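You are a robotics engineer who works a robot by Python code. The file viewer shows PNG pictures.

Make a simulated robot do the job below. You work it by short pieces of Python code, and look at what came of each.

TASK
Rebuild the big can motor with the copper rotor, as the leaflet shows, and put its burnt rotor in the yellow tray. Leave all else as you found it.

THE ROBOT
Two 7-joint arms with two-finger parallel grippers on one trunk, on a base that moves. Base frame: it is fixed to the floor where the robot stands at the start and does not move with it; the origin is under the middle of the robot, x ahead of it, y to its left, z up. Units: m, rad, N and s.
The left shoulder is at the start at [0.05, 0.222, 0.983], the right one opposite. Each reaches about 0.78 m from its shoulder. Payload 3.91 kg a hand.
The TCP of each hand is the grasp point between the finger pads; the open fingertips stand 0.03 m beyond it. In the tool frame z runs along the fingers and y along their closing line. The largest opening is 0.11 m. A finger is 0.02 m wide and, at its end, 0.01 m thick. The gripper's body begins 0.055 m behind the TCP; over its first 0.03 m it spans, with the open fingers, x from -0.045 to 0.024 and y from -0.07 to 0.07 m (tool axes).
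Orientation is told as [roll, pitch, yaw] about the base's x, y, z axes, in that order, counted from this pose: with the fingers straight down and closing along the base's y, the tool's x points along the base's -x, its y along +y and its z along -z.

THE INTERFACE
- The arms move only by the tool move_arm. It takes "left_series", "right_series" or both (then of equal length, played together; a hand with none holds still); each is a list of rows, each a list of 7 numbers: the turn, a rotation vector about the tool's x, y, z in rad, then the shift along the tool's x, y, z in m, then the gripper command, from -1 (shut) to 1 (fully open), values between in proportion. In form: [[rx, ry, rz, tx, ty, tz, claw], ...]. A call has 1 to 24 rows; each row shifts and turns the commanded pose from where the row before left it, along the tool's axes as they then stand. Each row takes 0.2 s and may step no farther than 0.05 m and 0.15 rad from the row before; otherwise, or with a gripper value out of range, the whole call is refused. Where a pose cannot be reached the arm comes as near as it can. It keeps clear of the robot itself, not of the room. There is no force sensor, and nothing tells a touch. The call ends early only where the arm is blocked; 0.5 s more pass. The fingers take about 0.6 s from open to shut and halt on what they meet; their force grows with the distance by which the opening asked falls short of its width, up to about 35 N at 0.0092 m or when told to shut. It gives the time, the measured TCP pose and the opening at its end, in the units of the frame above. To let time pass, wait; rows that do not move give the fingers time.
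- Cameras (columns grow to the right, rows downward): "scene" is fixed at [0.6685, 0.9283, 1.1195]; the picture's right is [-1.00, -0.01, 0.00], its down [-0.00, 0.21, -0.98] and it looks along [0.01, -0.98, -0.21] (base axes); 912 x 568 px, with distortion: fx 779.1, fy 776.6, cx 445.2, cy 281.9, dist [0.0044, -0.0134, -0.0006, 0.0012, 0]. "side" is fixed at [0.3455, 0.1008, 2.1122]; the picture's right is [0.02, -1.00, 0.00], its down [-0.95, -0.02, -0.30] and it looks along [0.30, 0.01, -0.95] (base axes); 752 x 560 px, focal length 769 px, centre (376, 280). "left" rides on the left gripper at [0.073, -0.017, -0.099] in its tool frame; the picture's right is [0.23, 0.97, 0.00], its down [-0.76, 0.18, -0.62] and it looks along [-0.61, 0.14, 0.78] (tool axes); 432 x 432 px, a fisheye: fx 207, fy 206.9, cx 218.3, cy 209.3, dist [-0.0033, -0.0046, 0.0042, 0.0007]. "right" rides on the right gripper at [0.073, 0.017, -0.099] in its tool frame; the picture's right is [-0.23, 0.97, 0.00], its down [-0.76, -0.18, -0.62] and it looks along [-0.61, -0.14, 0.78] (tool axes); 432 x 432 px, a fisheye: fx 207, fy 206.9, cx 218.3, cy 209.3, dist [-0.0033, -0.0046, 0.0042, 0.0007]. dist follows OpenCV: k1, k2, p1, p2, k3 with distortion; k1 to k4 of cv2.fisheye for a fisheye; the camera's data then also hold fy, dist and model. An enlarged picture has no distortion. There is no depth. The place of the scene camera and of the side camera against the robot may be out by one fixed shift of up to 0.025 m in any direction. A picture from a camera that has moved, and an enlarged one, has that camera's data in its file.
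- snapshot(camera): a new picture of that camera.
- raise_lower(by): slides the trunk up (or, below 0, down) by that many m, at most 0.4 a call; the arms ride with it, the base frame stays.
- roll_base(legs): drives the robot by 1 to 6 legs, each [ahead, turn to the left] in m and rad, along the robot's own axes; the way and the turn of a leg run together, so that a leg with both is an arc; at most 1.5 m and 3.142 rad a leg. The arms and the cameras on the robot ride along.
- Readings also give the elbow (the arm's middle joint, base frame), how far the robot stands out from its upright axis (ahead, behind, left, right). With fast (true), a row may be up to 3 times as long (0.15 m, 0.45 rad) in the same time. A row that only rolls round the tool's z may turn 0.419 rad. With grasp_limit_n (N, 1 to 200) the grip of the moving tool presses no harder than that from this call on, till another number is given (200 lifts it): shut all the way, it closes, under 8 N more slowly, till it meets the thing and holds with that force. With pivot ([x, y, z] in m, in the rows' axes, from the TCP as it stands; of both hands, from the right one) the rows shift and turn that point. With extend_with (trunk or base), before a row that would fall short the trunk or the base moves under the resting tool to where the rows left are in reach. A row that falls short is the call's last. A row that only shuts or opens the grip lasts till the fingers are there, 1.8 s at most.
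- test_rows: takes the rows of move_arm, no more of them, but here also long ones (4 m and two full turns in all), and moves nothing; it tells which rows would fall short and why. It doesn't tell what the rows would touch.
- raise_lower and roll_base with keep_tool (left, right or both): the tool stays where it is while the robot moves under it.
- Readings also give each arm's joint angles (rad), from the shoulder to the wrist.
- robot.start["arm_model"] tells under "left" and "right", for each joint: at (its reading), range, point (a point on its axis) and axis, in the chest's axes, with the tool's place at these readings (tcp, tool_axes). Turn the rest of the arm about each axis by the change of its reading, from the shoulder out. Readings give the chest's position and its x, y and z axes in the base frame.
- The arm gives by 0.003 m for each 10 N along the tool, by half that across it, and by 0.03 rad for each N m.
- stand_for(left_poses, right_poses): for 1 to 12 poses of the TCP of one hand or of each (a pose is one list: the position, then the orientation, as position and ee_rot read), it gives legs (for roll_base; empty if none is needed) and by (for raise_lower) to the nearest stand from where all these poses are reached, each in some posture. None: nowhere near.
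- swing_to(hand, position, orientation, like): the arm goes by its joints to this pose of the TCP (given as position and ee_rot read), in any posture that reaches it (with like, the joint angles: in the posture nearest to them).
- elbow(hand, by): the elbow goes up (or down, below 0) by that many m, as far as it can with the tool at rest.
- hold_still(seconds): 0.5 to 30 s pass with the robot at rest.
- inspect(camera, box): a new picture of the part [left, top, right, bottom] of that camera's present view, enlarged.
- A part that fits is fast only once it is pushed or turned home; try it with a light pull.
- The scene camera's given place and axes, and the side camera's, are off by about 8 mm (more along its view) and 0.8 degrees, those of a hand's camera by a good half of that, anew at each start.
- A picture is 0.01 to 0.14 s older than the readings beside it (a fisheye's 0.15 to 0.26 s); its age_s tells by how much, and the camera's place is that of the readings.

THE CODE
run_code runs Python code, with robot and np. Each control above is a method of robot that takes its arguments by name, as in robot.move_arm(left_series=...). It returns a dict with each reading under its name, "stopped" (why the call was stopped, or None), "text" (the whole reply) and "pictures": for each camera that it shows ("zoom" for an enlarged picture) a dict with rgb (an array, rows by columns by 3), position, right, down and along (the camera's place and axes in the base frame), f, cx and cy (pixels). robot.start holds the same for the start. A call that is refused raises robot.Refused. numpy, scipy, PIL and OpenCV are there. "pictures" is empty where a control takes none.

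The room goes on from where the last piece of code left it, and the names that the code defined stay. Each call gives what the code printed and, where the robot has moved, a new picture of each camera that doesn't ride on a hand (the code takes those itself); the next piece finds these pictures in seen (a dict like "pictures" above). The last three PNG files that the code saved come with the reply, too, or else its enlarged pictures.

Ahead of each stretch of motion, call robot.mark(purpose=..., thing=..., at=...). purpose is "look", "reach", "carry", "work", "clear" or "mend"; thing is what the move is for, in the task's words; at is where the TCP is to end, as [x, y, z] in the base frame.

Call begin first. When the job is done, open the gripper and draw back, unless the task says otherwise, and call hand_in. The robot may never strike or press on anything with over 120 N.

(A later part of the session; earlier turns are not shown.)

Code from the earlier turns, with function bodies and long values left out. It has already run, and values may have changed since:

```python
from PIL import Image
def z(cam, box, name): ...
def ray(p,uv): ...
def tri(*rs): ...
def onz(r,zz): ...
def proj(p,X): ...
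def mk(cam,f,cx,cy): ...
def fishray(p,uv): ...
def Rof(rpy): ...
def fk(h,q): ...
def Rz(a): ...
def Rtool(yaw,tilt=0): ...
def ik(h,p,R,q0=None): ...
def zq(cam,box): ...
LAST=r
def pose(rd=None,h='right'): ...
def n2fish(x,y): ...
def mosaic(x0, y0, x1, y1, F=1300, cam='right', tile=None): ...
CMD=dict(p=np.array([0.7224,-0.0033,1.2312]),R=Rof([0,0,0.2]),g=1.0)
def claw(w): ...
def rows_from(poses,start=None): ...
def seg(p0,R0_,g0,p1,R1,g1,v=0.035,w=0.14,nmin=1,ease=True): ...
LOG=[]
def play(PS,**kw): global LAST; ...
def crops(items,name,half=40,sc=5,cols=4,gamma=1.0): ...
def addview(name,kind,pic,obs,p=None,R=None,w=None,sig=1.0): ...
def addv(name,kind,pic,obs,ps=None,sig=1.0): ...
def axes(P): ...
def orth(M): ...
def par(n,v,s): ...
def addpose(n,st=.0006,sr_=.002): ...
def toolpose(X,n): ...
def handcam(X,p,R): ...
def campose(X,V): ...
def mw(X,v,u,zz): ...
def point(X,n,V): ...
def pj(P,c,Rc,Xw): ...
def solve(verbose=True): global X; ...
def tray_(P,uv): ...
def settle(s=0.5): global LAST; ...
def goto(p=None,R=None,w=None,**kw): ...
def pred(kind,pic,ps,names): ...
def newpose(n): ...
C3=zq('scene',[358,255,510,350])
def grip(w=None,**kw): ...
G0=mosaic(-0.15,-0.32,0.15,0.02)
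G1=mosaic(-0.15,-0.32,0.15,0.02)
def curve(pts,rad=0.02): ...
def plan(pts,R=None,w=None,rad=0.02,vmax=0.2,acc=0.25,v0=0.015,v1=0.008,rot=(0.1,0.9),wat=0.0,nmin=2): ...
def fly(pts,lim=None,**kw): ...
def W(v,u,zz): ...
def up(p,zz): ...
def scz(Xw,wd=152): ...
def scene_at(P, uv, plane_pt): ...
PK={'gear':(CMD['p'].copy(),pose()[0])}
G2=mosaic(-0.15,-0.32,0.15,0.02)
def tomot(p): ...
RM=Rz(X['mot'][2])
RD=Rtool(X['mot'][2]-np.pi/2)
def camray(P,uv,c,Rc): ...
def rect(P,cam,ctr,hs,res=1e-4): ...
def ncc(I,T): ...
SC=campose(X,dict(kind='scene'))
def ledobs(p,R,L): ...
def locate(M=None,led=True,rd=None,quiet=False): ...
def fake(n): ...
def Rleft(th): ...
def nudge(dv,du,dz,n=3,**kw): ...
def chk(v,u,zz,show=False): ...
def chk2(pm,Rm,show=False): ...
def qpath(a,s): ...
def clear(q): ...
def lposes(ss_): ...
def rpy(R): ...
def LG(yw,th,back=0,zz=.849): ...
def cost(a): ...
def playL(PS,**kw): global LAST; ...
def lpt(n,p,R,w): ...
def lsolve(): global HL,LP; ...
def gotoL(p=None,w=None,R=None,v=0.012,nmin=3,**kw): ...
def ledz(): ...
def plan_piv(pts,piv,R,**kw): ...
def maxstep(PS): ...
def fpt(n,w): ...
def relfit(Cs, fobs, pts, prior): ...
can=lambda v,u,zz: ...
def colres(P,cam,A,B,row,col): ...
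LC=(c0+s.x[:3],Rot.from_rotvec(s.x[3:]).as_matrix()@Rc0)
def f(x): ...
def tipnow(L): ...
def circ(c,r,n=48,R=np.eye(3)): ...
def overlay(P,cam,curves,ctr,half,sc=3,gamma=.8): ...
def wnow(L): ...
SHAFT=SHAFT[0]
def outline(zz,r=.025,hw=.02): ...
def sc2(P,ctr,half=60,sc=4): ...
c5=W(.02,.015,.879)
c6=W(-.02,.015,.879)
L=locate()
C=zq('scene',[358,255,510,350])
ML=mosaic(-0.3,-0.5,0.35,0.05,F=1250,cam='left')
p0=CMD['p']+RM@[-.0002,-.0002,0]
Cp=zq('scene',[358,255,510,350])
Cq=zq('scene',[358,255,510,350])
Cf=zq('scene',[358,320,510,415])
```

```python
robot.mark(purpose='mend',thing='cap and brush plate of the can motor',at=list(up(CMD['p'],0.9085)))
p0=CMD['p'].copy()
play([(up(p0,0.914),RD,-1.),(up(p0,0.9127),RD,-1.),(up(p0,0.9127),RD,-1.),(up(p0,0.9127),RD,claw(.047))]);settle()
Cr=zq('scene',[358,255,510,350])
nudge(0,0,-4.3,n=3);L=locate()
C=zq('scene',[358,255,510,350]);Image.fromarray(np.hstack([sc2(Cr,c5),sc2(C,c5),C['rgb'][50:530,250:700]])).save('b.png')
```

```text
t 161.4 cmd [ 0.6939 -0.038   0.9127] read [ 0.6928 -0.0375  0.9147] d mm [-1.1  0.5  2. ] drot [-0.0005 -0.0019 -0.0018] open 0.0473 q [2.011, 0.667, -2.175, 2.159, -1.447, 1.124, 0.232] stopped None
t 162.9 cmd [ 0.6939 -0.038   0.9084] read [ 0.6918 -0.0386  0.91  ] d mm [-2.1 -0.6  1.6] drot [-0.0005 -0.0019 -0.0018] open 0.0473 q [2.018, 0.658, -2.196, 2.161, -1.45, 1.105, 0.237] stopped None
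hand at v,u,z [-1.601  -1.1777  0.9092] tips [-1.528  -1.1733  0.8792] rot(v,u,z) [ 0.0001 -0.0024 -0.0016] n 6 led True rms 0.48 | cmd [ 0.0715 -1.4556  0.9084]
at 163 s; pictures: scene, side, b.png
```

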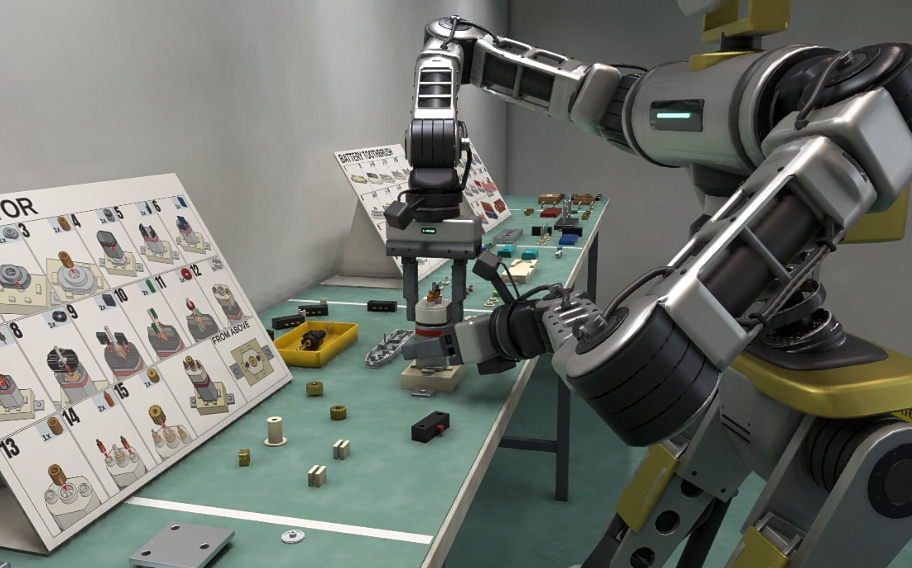

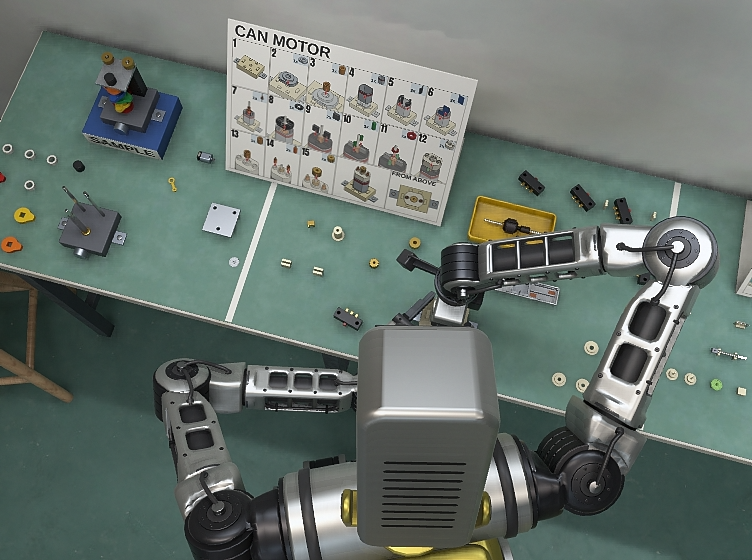

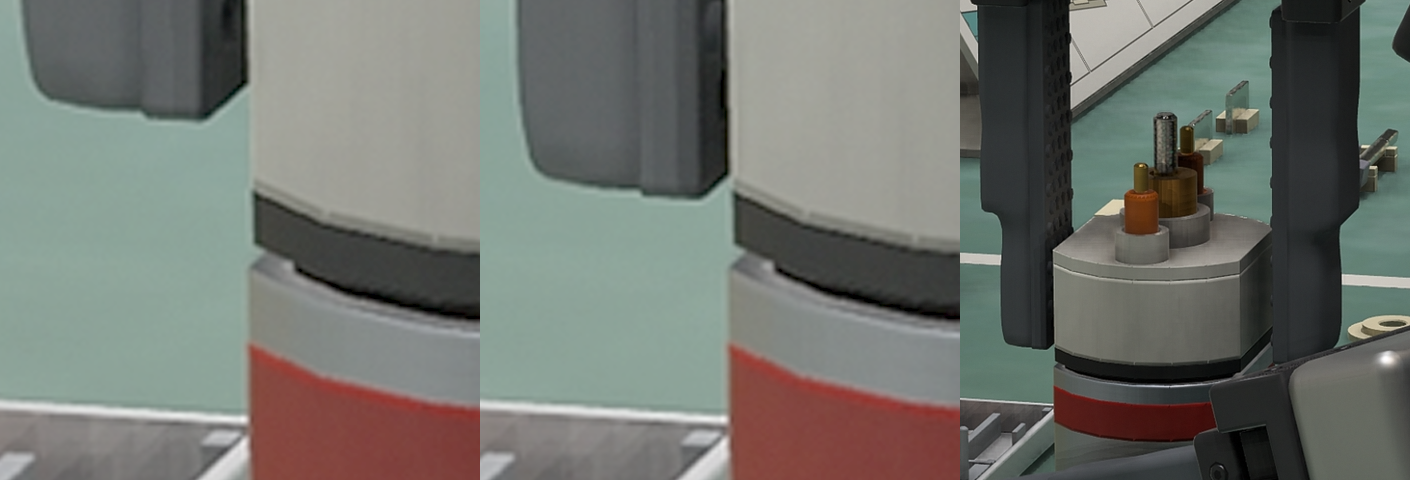

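```python
ML=mosaic(-0.3,-0.5,0.35,0.05,F=1250,cam='left')
goto(CMD['p']+RM@[.0004,.0003,.0012],nmin=2)
grip(grasp_limit_n=33);settle();L=locate();Ca=zq('scene',[358,255,510,350])
robot.mark(purpose='work',thing='cap and brush plate of the can motor',at=list(CMD['p']-[0,0,.0013]))
zs=L[0][2]-0.0013-0.0006;p0=CMD['p'].copy();print('seat cmd',zs,'now',p0[2])
play([(up(p0,zs-d*1e-3),RD,-1.) for d in (0,1.5,3,4.5,6,6,4,2,0.6)]);settle();L=locate()
C=zq('scene',[358,255,510,350]);Image.fromarray(np.hstack([ML['rgb'][120:600,100:600],sc2(Ca,c5),sc2(C,c5)])).save('b.png')
```

```text
t 164.0 cmd [ 0.6944 -0.0378  0.9096] read [ 0.6927 -0.0369  0.9098] d mm [-1.7  0.9  0.2] drot [-0.0005 -0.0019 -0.0018] open 0.0473 q [2.018, 0.658, -2.192, 2.157, -1.447, 1.107, 0.234] stopped None
t 164.8 cmd [ 0.6944 -0.0378  0.9096] read [ 0.6928 -0.0369  0.9099] d mm [-1.6  0.9  0.3] drot [-0.0005 -0.0019 -0.0018] open 0.0393 q [2.018, 0.658, -2.192, 2.157, -1.447, 1.108, 0.232] stopped None
hand at v,u,z [-0.6523 -0.9665  0.9102] tips [-0.5754 -0.9619  0.8802] rot(v,u,z) [ 0.0002 -0.0026 -0.0016] n 6 led True rms 0.41 | cmd [ 0.4715 -1.1556  0.9096]
seat cmd 0.9083366350478074 now 0.9096
t 167.3 cmd [ 0.6944 -0.0378  0.9077] read [ 0.6929 -0.0384  0.9094] d mm [-1.5 -0.6  1.7] drot [-0.0007 -0.0029 -0.0018] open 0.0393 q [2.014, 0.658, -2.192, 2.155, -1.45, 1.108, 0.234] stopped None
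hand at v,u,z [-0.5145 -0.8617  0.909 ] tips [-0.3968 -0.8692  0.879 ] rot(v,u,z) [-0.0002 -0.0039 -0.0019] n 6 led True rms 0.49 | cmd [ 0.4715 -1.1556  0.9077]
at 168 s; pictures: scene, side, b.png
```

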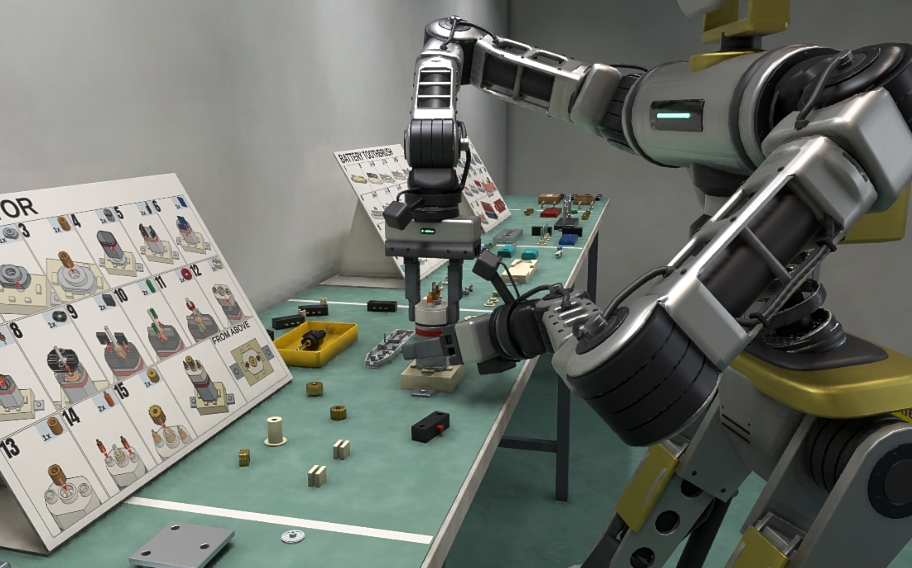

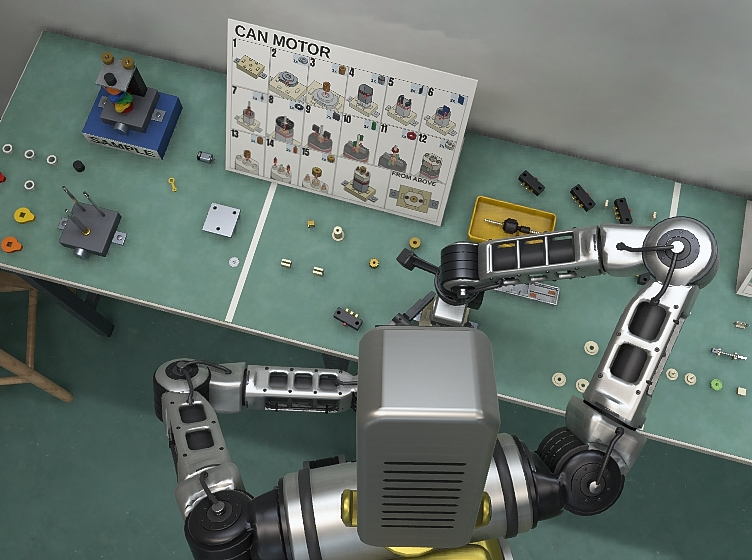

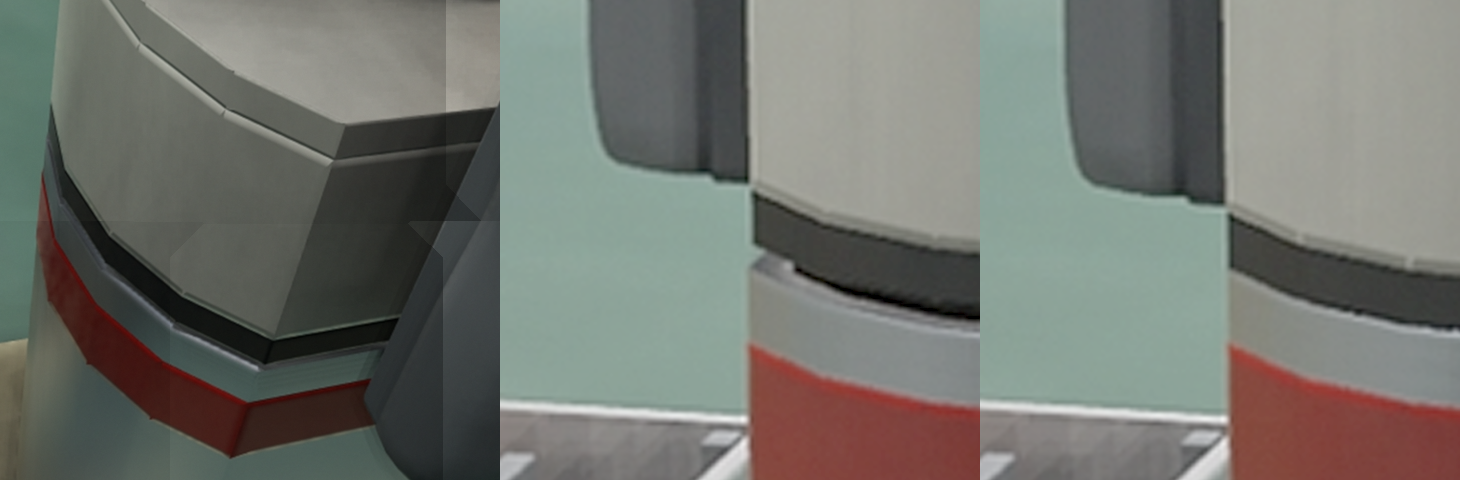

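```python
A0=zq('scene',[358,255,510,350])
print(c5,c6)
im=np.hstack([sc2(A0,c5,90,3),sc2(C3,c5,90,3)])
Image.fromarray(im).save('a.png')
ML0=mosaic(-0.45,-0.6,0.45,0.3,F=900,cam='left')
Image.fromarray(ML0['rgb']).save('b.png')
print(LAST['text'])
for l in LOG[-14:]: print(np.round(l[0],4),np.round(l[2],4),l[4])
```

```text
[ 0.7172 -0.0267  0.879 ] [ 0.6783 -0.0172  0.879 ]
t: 167.8
left_position: [0.6801, -0.0275, 0.8557]
left_ee_rot: [-0.008, 1.262, 2.419]
left_opening: 0.0699
left_joint angles: [0.915, 0.312, -1.791, 1.988, -0.415, -0.874, -1.717]
left_elbow: [0.533, 0.3781, 0.9509]
right_position: [0.6929, -0.0384, 0.9094]
right_ee_rot: [0.005, 0.0, -1.813]
right_opening: 0.0393
right_joint angles: [2.012, 0.658, -2.192, 2.155, -1.452, 1.108, 0.234]
right_elbow: [0.674, -0.2967, 1.228]
trunk travel left (down, up): [-0.375, 0.108]
robot x, y, heading: [0.3205, 0.0325, 0.201]
stands out: [0.422, 0.293, 0.352, 0.462]
chest position: [0.3204, 0.0324, 1.132]
chest axes: [[0.9797, 0.2007, 0.0002], [-0.2007, 0.9797, 0.0], [-0.0002, 0.0, 1.0]]
[ 0.6946 -0.0383  0.92  ] [ 0.6932 -0.0369  0.9197] 0.0393
[ 0.6944 -0.0386  0.916 ] [ 0.693  -0.0373  0.9182] 0.0393
[ 0.6942 -0.0386  0.91  ] [ 0.6926 -0.0376  0.9133] 0.0393
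[ 0.6936 -0.0382  0.9128] [ 0.6927 -0.0375  0.9133] 0.0393
[ 0.6934 -0.0382  0.9152] [ 0.6922 -0.0372  0.9153] 0.0393
[ 0.6937 -0.0383  0.9198] [ 0.6926 -0.038   0.9198] 0.0393
[ 0.6942 -0.0378  0.9122] [ 0.6922 -0.0366  0.9171] 0.0393
[ 0.6939 -0.038   0.9035] [ 0.6926 -0.0367  0.9145] 0.0393
[ 0.6939 -0.038   0.9152] [ 0.6927 -0.0364  0.9151] 0.0393
[ 0.6939 -0.038   0.9127] [ 0.6928 -0.0375  0.9147] 0.0473
[ 0.6939 -0.038   0.9084] [ 0.6918 -0.0386  0.91  ] 0.0473
[ 0.6944 -0.0378  0.9096] [ 0.6927 -0.0369  0.9098] 0.0473
[ 0.6944 -0.0378  0.9096] [ 0.6928 -0.0369  0.9099] 0.0393
[ 0.6944 -0.0378  0.9077] [ 0.6929 -0.0384  0.9094] 0.0393
at 168 s; pictures: a.png, b.png
```

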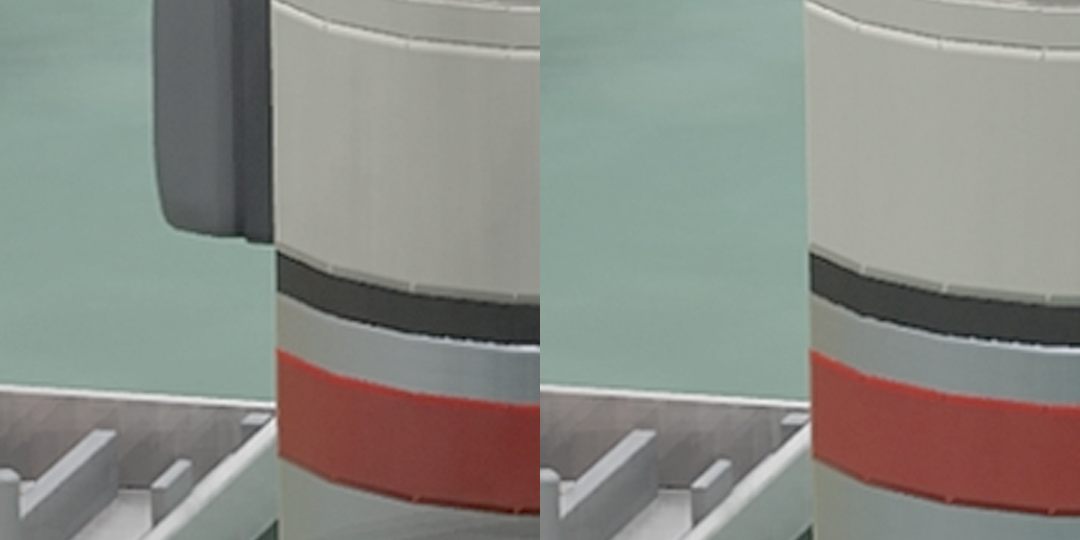

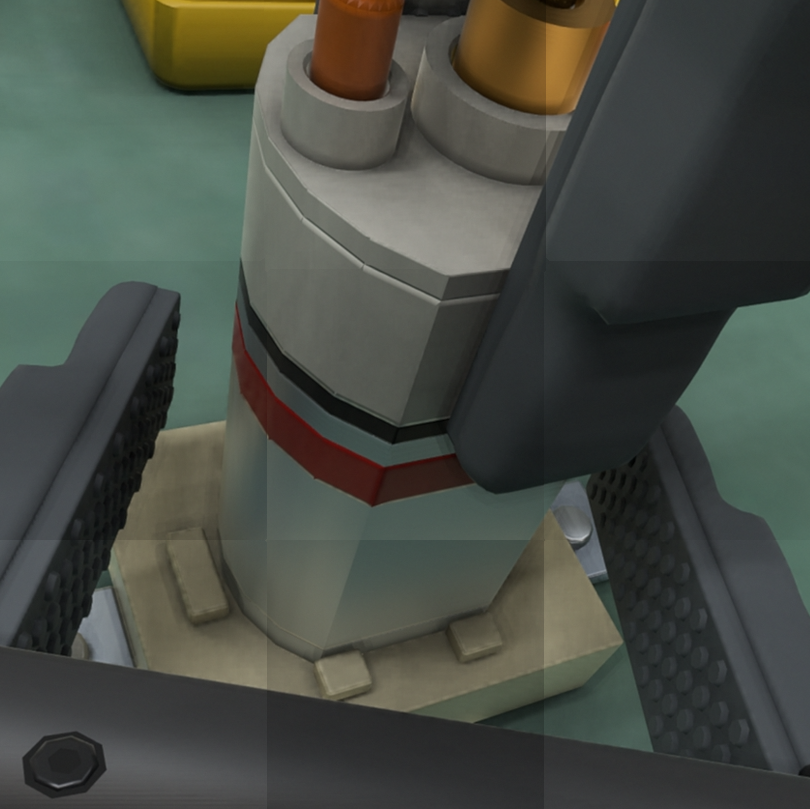

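```python
g=globals();ks=[k for k in g if not k.startswith('_')]
def d(v):
    if isinstance(v,dict): return 'dict:'+','.join(map(str,list(v)[:4]))+(' %s'%(v['rgb'].shape,) if 'rgb' in v else '')
    if isinstance(v,np.ndarray): return 'arr%s'%(v.shape,)
    return type(v).__name__
for k in ks[-90:]: print(k,d(g[k]))
print(len(LOG))
for i,l in enumerate(LOG): print(i,np.round(tomot(l[0])*1e3,1),np.round((tomot(l[2])-tomot(l[0]))*1e3,1),l[4])
Image.fromarray(A0['rgb']).save('a.png')
```

```text
CAP5 tuple
CAP6 tuple
CAP7 tuple
p0 arr(3,)
ledz function
MLold dict:rgb,f,cx,cy (855, 630, 3)
HEADheld dict:rgb,f,cx,cy (715, 780, 3)
HEADdown dict:rgb,f,cx,cy (715, 780, 3)
CW dict:position,right,down,along (572, 912, 3)
ax arr(3,)
T arr(3,)
L tuple
W0 dict:rgb,f,cx,cy (546, 390, 3)
W1 dict:rgb,f,cx,cy (546, 390, 3)
W2 dict:rgb,f,cx,cy (546, 390, 3)
q_ arr(3,)
SHAFT_OLD arr(3,)
ROT0 tuple
ROT0c dict:position,right,down,along (572, 912, 3)
ROT0l dict:rgb,f,cx,cy (855, 630, 3)
ROT1 tuple
ROT2 tuple
SDC tuple
P dict:position,right,down,along (560, 752, 3)
pR arr(3,)
RR arr(3, 3)
hc tuple
tip arr(3,)
ROT2c dict:position,right,down,along (572, 912, 3)
ROT2l dict:rgb,f,cx,cy (990, 720, 3)
rim tuple
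BUSH arr(3,)
plan_piv function
maxstep function
RT arr(3, 3)
g dict:robot,np,__builtins__,seen
S dict:position,right,down,along (560, 752, 3)
NR arr(3,)
N0 dict:rgb,f,cx,cy (715, 520, 3)
fpt function
relfit function
Q list
C0 dict:position,right,down,along (572, 912, 3)
N1 dict:rgb,f,cx,cy (715, 520, 3)
NR1 tuple
Cb dict:position,right,down,along (572, 912, 3)
NR1c dict:position,right,down,along (572, 912, 3)
NR1b dict:position,right,down,along (572, 912, 3)
NR1l dict:rgb,f,cx,cy (990, 720, 3)
pl arr(3,)
Rl arr(3, 3)
c0 arr(3,)
Rc0 arr(3, 3)
can function
PN list
colres function
f str
LC tuple
A arr(3,)
B arr(3,)
TOPt arr(3,)
TIPt arr(3,)
tipnow function
p1 arr(3,)
SHAFT arr(3,)
W3 dict:rgb,f,cx,cy (546, 390, 3)
circ function
overlay function
Wt arr(3,)
er list
cv list
WT arr(3,)
wnow function
H3 dict:rgb,f,cx,cy (715, 780, 3)
CW2 dict:position,right,down,along (572, 912, 3)
MLw dict:rgb,f,cx,cy (855, 630, 3)
outline function
sc2 function
c5 arr(3,)
c6 arr(3,)
Cp dict:position,right,down,along (572, 912, 3)
Cq dict:position,right,down,along (572, 912, 3)
Cf0 dict:position,right,down,along (572, 912, 3)
Cf dict:position,right,down,along (572, 912, 3)
Cr dict:position,right,down,along (572, 912, 3)
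Ca dict:position,right,down,along (572, 912, 3)
zs float64
A0 dict:position,right,down,along (572, 912, 3)
im arr(540, 1080, 3)
ML0 dict:rgb,f,cx,cy (809, 810, 3)
75
0 [-784.1 2435.6 1030. ] [ 75.7 533.2   1.4] 0.0699
1 [-362.1   -8.7  964. ] [1097.2  859.3    3.5] 0.0316
2 [-232.3  173.4  948. ] [623.9 -24.2  -1.7] 0.0316
3 [ 76.5 175.2 946.2] [315.2 -26.    0. ] 0.0163
4 [ 76.5 175.2 952.2] [-2156.4   400.1    -1.5] 0.0163
5 [ 79683.2 150218.4    836. ] [-1865.9  -440.5    -1.3] 0.0163
6 [ 72684.9 147214.5    831.2] [-1283.9   173.7    -0.7] 0.0163
7 [ 72684.9 147214.5    831.2] [-1210.4   294.6    -0.8] 0.0305
8 [253.4 292.  915. ] [-470.7 -600.2   -2.5] 0.0547
9 [253.4 292.  915. ] [-179.3 -529.    -2.2] 0.0396
10 [253.4 292.  921. ] [-691.  -962.8    0. ] 0.0396
11 [253.4  -8.  914.8] [-1212.7  1474.5     3.2] 0.0396
12 [ 453.4 -908.   918.8] [419.3 351.2  -1.1] 0.0396
13 [-446.6 -908.   918.5] [738.8 621.2  -0.5] 0.0396
14 [-546.6 -908.   914. ] [-717.9 -170.5   -1.2] 0.0396
15 [-1146.6  -908.    919. ] [-963.9  343.6    1.7] 0.0392
16 [-846.6 -908.   941. ] [-685.6 -338.8   -0.9] 0.0392
17 [ 42000.  100000.     843.5] [-1266.7  1815.7     0.3] 0.0392
18 [ 42000.  100000.     840.4] [-550.7 -274.1   -0.5] 0.0392
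19 [ 42000.  100000.     840.4] [-133.9  548.2    0.5] 0.0526
20 [-600.  -500.   925.5] [-1352.2  2238.8    -0.8] 0.024
21 [ -200.  -2000.    924.6] [-1879.9  2575.3    -0.4] 0.024
22 [ -200.  -2000.    924.6] [-1806.5  2696.1    -0.2] 0.0117
23 [ -200.  -2000.    930.6] [-1398.8  1869.2     1.1] 0.0117
24 [92000.  40000.    834.5] [  -53.4 -1238.2     1. ] 0.0117
25 [92000. 40000.   831.] [-2589.2   716.3     0.1] 0.0117
26 [92000. 40000.   831.] [-2686.4   692.5    -0. ] 0.0237
27 [ -300. -1200.   913.] [-3094.9   836.7    -1. ] 0.0237
28 [ 1200.  -1800.    911.5] [-137.5  466.     0.9] 0.0237
29 [ 1200.  -1800.    911.5] [-113.8  368.9    0.6] 0.0118
30 [ 1200.  -1800.    919.5] [-1111.3  -183.4     1.9] 0.0118
31 [    0. -1800.  1000.] [-785.6 -396.9    0. ] 0.0117
32 [ 204000.  -115434.2     852. ] [-1510.5   320.9     1.1] 0.0114
33 [ 204000.  -115434.2     849. ] [-1633.6   -18.      0.3] 0.0114
34 [ 204000.  -115434.2     849. ] [-1683.4  -236.      0.1] 0.0266
35 [111278.5 224343.5    905. ] [ 248.6 -972.5    1.4] 0.0266
36 [110478.5 224343.5    903.6] [-1224.    325.6     2. ] 0.0266
37 [110478.5 224343.5    903.6] [-1032.    -39.3     1.2] 0.0116
38 [110478.5 224343.5    910.6] [ -771.2 -1107.9     0.8] 0.0116
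39 [ -454.  -1380.3   992. ] [-2556.9   287.3     0.2] 0.0116
40 [ -454.  -1380.3   950.5] [-1566.3  -397.3     0.4] 0.0116
41 [ -454.  -2280.3   941.6] [-1644.3  -442.8     1. ] 0.0116
42 [-1154.  -2280.3   911.4] [-1524.9  -172.8     1.2] 0.0116
43 [-1154.  -2280.3   908.9] [-1475.2    45.2     3.7] 0.0116
44 [-1154.  -2280.3   911.9] [-870.9 -322.     1.1] 0.0243
45 [92000.  40000.    831.2] [-2207.5  -425.8    -0.5] 0.0243
46 [92000.  40000.    831.2] [-2110.3  -402.1    -0.1] 0.0112
47 [-1005.7 -2500.7   963.2] [-1222.6 -1798.2     2.1] 0.0111
48 [-1705.7  -800.7   961.4] [-1426.   -218.9     0. ] 0.0111
49 [-1355.7 -2000.7   955.4] [-1349.2  -767.6     2.2] 0.0111
50 [-1055.7 -2100.7   924.5] [-3058.9 -1217.6     2.1] 0.0111
51 [ -455.7 -1900.7   923.9] [-1251.7  -315.3     0.8] 0.0111
52 [ -455.7 -1900.7   923.9] [-1251.7  -315.3     0.8] 0.0265
53 [ 42000.  100000.     840.4] [  -95.6 -1295.3     2. ] 0.0545
54 [ 41700.  101000.     839.9] [-1490.  -1679.5     0.4] 0.0545
55 [ 41700.  101000.     839.9] [-1587.1 -1703.2     0.2] 0.0393
56 [-1278.5  -605.6   951. ] [-1900.7  -219.8     0.4] 0.0393
57 [-378.5 -605.6  947.5] [-1052.    207.1     1.1] 0.0393
58 [-378.5 -705.6  936.5] [-976.3  840.2    1. ] 0.0393
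59 [ -278.5 -1605.6   934. ] [-1040.3  -515.6     0. ] 0.0393
60 [ -578.5 -1705.6   920. ] [-4135.9  -421.     -1. ] 0.0393
61 [  821.5 -1605.6   920. ] [-1695.1  1034.2    -0.3] 0.0393
62 [  671.5 -1955.6   916. ] [-1644.6   948.2     2.2] 0.0393
63 [  471.5 -1955.6   910. ] [-1762.    561.9     3.3] 0.0393
64 [ -128.5 -1755.6   912.8] [-1088.6   482.7     0.5] 0.0393
65 [ -328.5 -1755.6   915.2] [-1445.5   655.6     0.1] 0.0393
66 [  -28.5 -1755.6   919.8] [-1167.2   -26.7     0. ] 0.0393
67 [  271.5 -1255.6   912.2] [-2187.8   738.5     4.9] 0.0393
68 [   71.5 -1455.6   903.5] [-1575.5   936.2    11. ] 0.0393
69 [   71.5 -1455.6   915.2] [-1549.5  1251.4    -0.1] 0.0393
70 [   71.5 -1455.6   912.7] [-1191.5   206.5     2. ] 0.0473
71 [   71.5 -1455.6   908.4] [-1902.1 -1099.3     1.6] 0.0473
72 [  471.5 -1155.6   909.6] [-1830.9   465.6     0.2] 0.0473
73 [  471.5 -1155.6   909.6] [-1733.7   489.3     0.3] 0.0393
74 [  471.5 -1155.6   907.7] [-1280.9  -944.2     1.7] 0.0393
at 168 s; pictures: a.png
```

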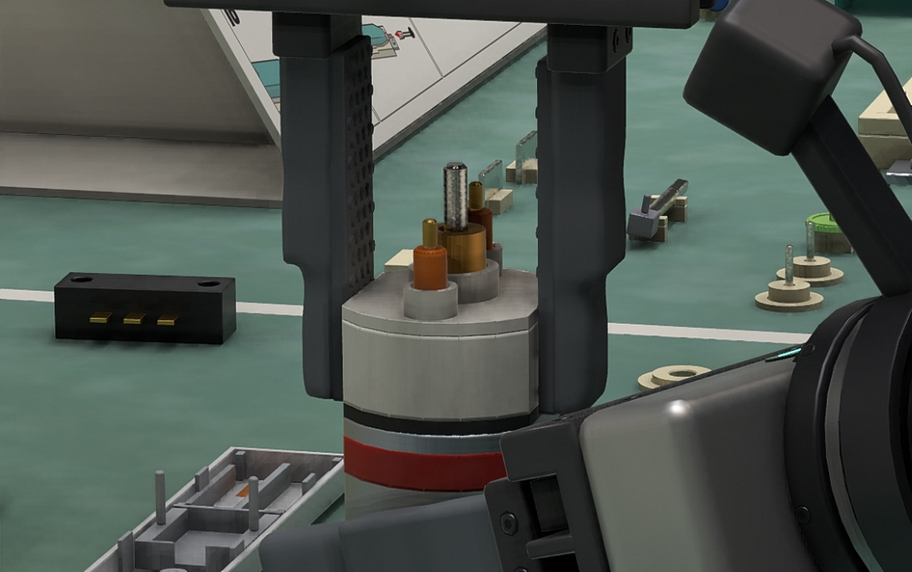

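```python
tgt=CMD['p']+np.array([0,0,0.0034])
robot.mark(purpose='work',thing='motor cap (light pull to check the fit)',at=tgt.tolist())
p_=CMD['p'].copy()
PS=[(p_+np.array([0,0,z]),CMD['R'],-1.0) for z in (0.0007,0.0012,0.0015,0.0021,0.0028,0.0034)]
play(PS,grasp_limit_n=2);settle()
A1=zq('scene',[358,255,510,350])
im=np.vstack([np.hstack([sc2(A0,c5,60,3),sc2(A1,c5,60,3),sc2(C3,c5,60,3)]),np.hstack([sc2(A0,c6,60,3),sc2(A1,c6,60,3),sc2(C3,c6,60,3)])])
Image.fromarray(im).save('a.png')
ML1=mosaic(-0.45,-0.6,0.45,0.3,F=900,cam='left')
Image.fromarray(ML1['rgb']).save('b.png')
print(LAST['right_position'],LAST['right_opening'])
```

```text
t 169.3 cmd [ 0.6944 -0.0378  0.9111] read [ 0.6933 -0.0364  0.9117] d mm [-1.1  1.4  0.6] drot [-0.0027 -0.0024 -0.0018] open 0.04 q [2.016, 0.658, -2.187, 2.155, -1.445, 1.112, 0.232] stopped None
[0.6934, -0.0363, 0.9117] 0.04
at 170 s; pictures: scene, side, a.png, b.png
```

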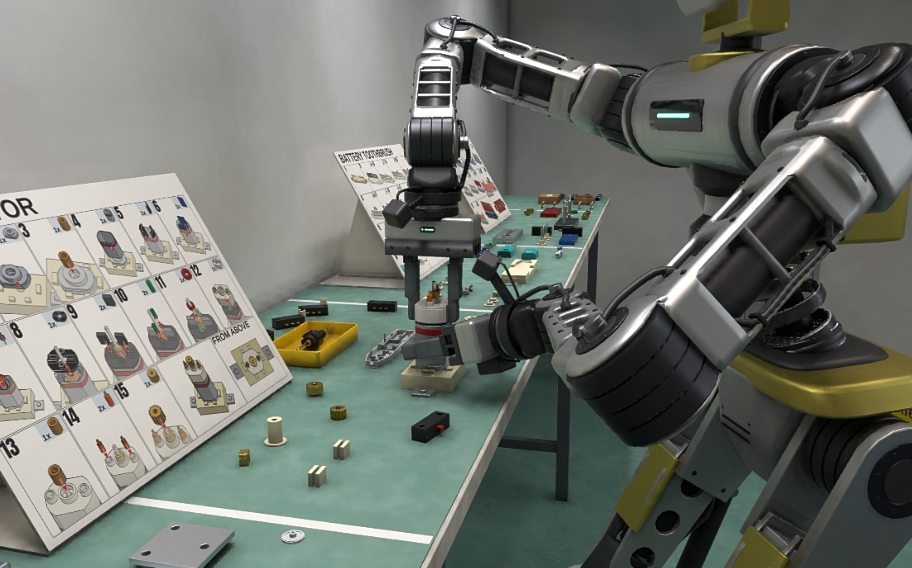

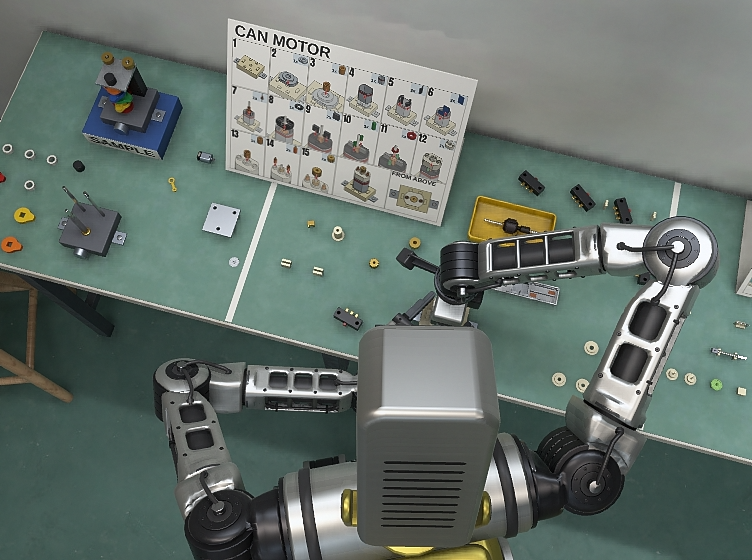

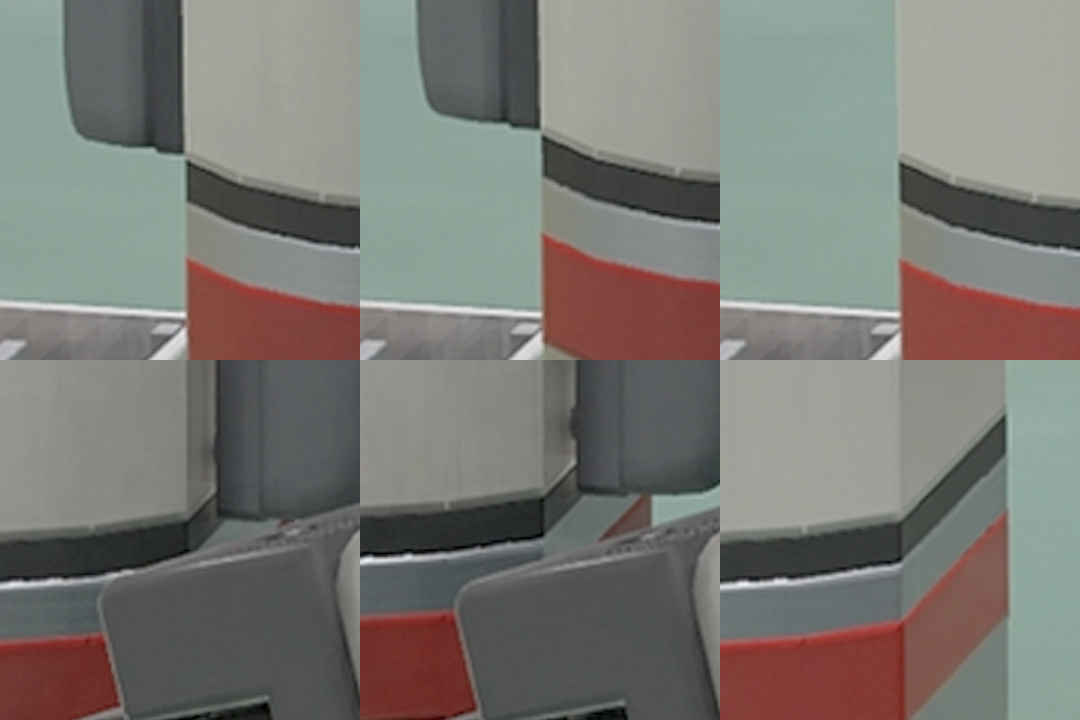

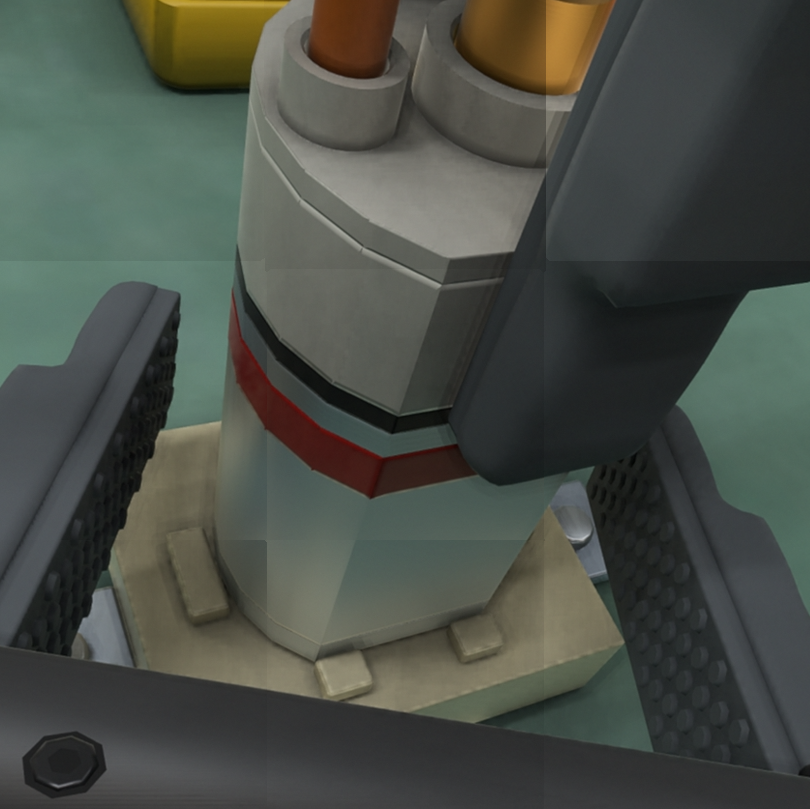

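```python
p_=CMD['p'].copy();low=p_+np.array([0,0,-0.0024])
robot.mark(purpose='clear',thing='motor cap',at=low.tolist())
PS=[(p_+np.array([0,0,z]),CMD['R'],-1.0) for z in (-0.001,-0.002,-0.0024)]+[(low,CMD['R'],-1.0),(low,CMD['R'],claw(0.052))]
play(PS)
A2=zq('scene',[358,255,510,350])
print(tomot(PK['gear'][0]),tomot(PK['gear'][1]))
pts=[up(CMD['p'],0.985),up(PK['gear'][0],0.975),PK['gear'][0]+np.array([0,0,0.0])]
PSg=plan(pts,w=0.03,rad=0.03,wat=0.3)
for a,b,c in PSg: print(np.round(tomot(a),4),round((c+1)*.055,3))
im=np.vstack([np.hstack([sc2(A0,c5,60,3),sc2(A2,c5,60,3),sc2(C3,c5,60,3)]),np.hstack([sc2(A0,c6,60,3),sc2(A2,c6,60,3),sc2(C3,c6,60,3)])])
Image.fromarray(im).save('a.png')
```

```text
t 171.1 cmd [ 0.6944 -0.0378  0.9087] read [ 0.6934 -0.0374  0.91  ] d mm [-1.   0.4  1.3] drot [-0.0039 -0.0032 -0.0028] open 0.0519 q [2.012, 0.658, -2.19, 2.157, -1.452, 1.11, 0.234] stopped None
[ 72.6849 147.2145   0.8312] [ 71.401  147.3882   0.8305]
[ 0.4715 -1.1556  0.9166] 0.052
[ 0.4715 -1.1556  0.9342] 0.052
[ 0.6727 -0.7423  0.9617] 0.052
[11.6993 21.9131  0.9833] 0.052
[28.989  57.4366  0.9811] 0.03
[46.2759 92.9544  0.9787] 0.03
[ 63.517  128.3779   0.9754] 0.03
[ 72.6622 147.1678   0.9464] 0.03
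[ 72.6849 147.2145   0.9125] 0.03
[ 72.6849 147.2145   0.8845] 0.03
[ 72.6849 147.2145   0.8624] 0.03
[ 72.6849 147.2145   0.8461] 0.03
[ 72.6849 147.2145   0.8357] 0.03
[ 72.6849 147.2145   0.8312] 0.03
at 171 s; pictures: scene, side, a.png
```

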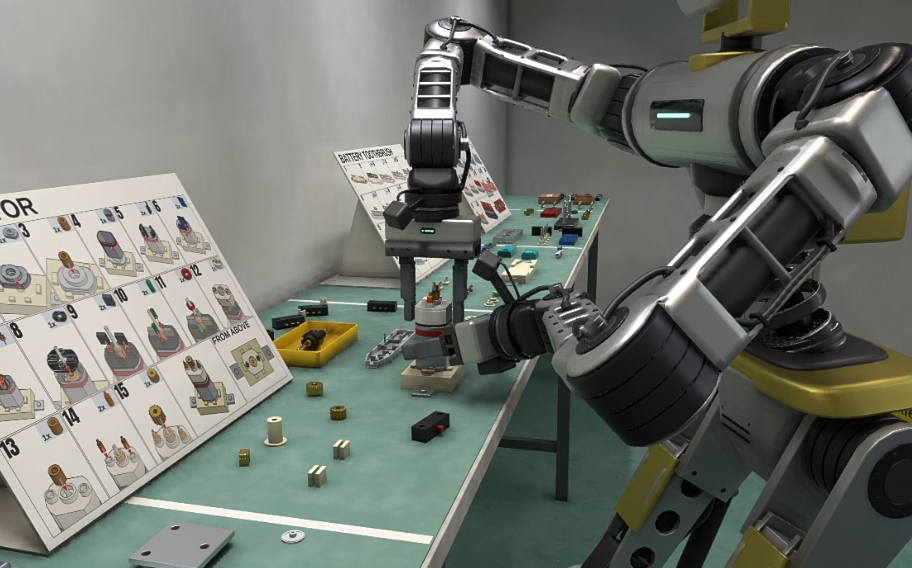

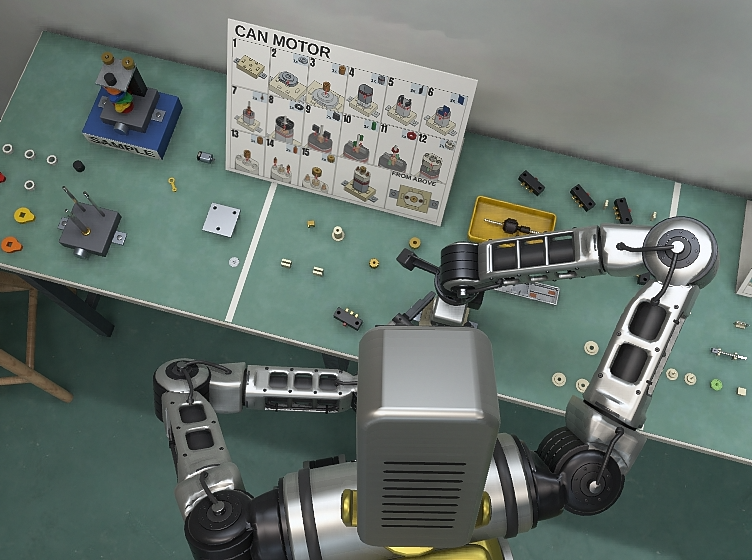

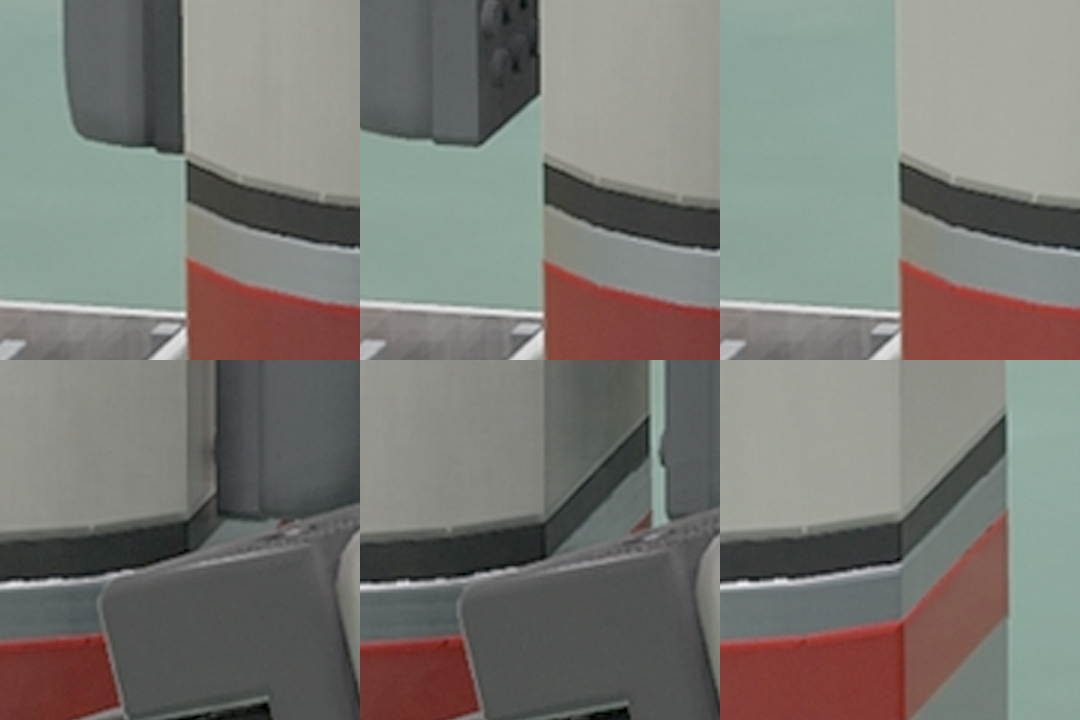

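```python
robot.mark(purpose='reach',thing='gear',at=PK['gear'][0].tolist())
play(PSg,grasp_limit_n=25);settle()
G3=mosaic(-0.15,-0.32,0.15,0.02)
Image.fromarray(np.hstack([G0['rgb'],G1['rgb'],G2['rgb'],G3['rgb']])).save('a.png')
gp=PK['gear'][1]-np.array([0,0,0.024])
Z=scz(gp);Image.fromarray(Z['rgb']).save('b.png')
print(tomot(pose()[0]))
```

```text
t 174.2 cmd [0.7997 0.0892 0.8312] read [0.7981 0.0886 0.8328] d mm [-1.6 -0.6  1.6] drot [0.0002 0.001  0.0002] open 0.03 q [1.679, 0.182, -2.124, 1.37, -1.335, 1.077, -0.03] stopped None
[ 71.2496 146.3219   0.8332]
at 175 s; pictures: scene, side, a.png, b.png
```

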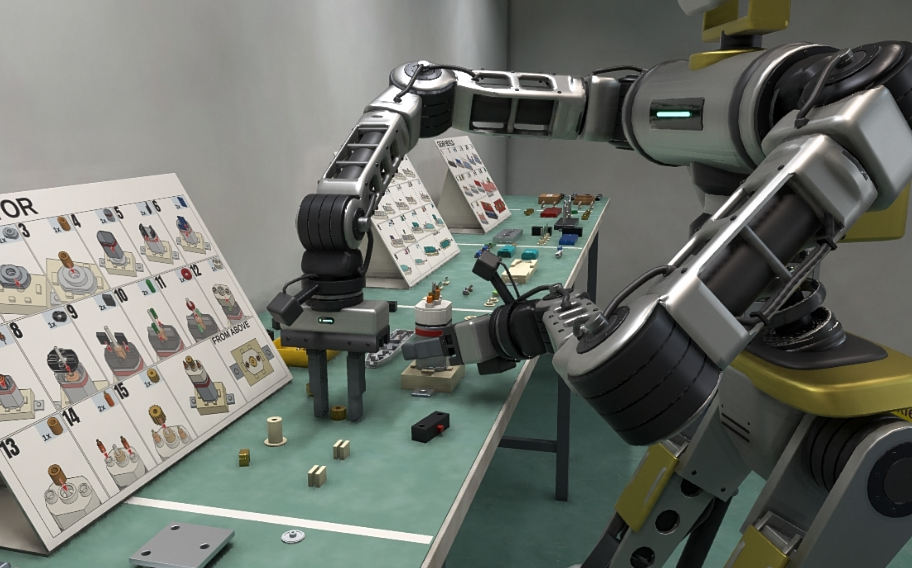

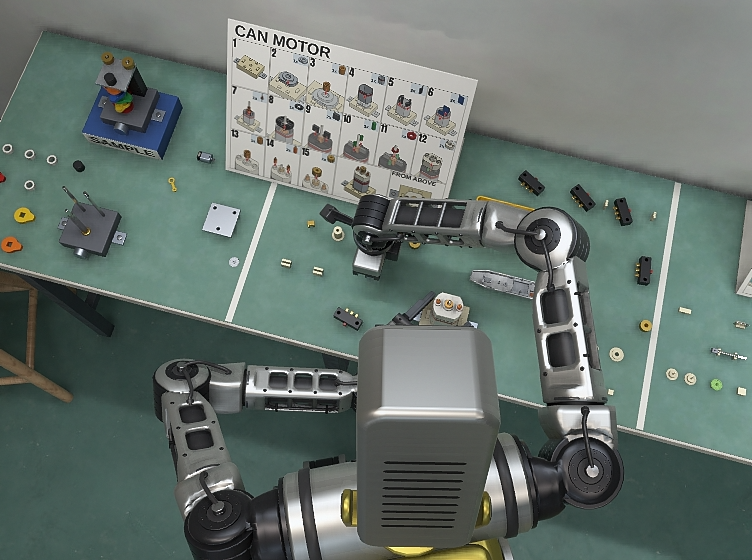

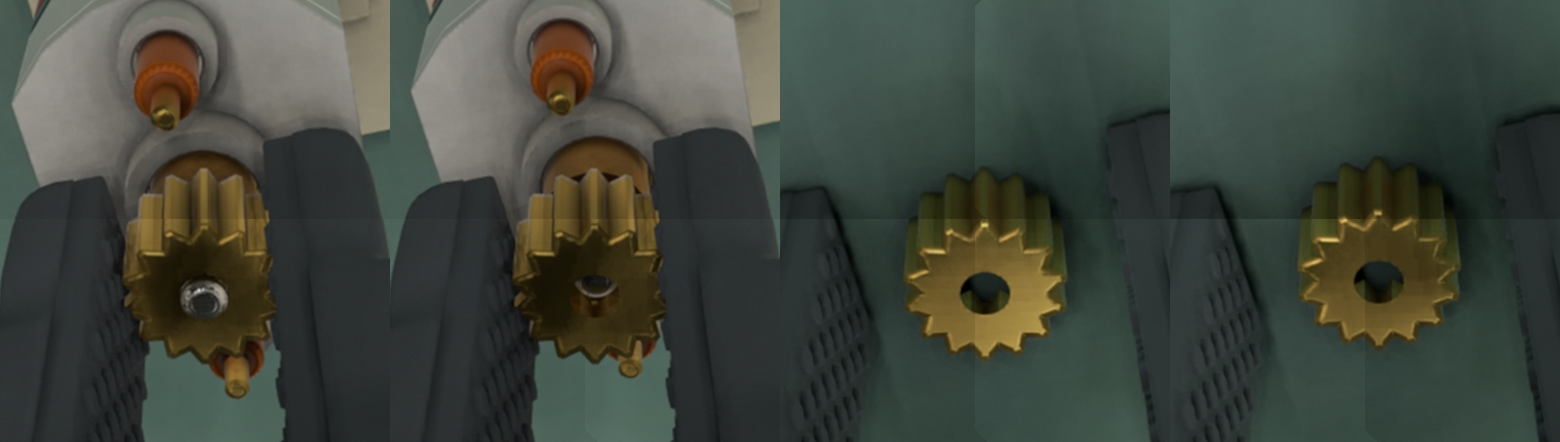

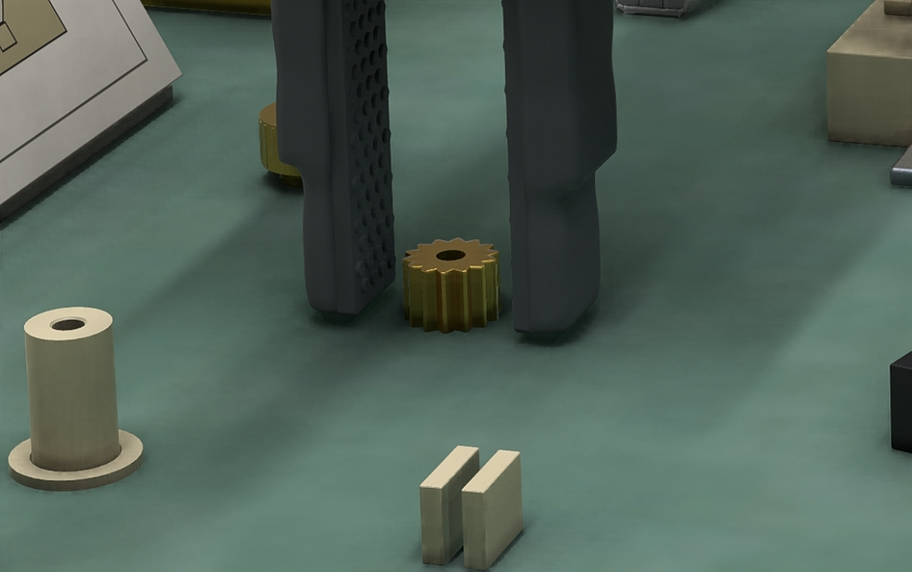

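```python
grip(grasp_limit_n=25);settle()
G4=mosaic(-0.15,-0.32,0.15,0.02)
Image.fromarray(np.hstack([G0['rgb'],G1['rgb'],G4['rgb']])).save('a.png')
GZ=scz(gp)
A3=zq('scene',[358,255,510,350]);ML2=mosaic(-0.3,-0.95,0.45,-0.2,F=1200,cam='left')
print(SHAFT,tomot(SHAFT),pj(A3,*SC,SHAFT),pj(ML2,*LC,SHAFT),ML2['rgb'].shape)
Image.fromarray(ML2['rgb']).save('b.png')
crops([(A3,pj(A3,*SC,SHAFT)),(C3,pj(C3,*SC,SHAFT)),(ML2,pj(ML2,*LC,SHAFT))],'c.png',half=40,sc=5,cols=3)
```

```text
t 175.5 cmd [0.7997 0.0892 0.8312] read [0.7982 0.0886 0.8333] d mm [-1.5 -0.6  2.1] drot [0.0012 0.0007 0.0002] open 0.0165 q [1.679, 0.183, -2.124, 1.372, -1.337, 1.075, -0.03] stopped None
[ 0.6922 -0.0359  0.9296] [-2.0785  0.1944  0.9296] [459.0207 163.0236] [654.3685 171.6077] (900, 900, 3)
at 176 s; pictures: scene, side, a.png, b.png, c.png
```

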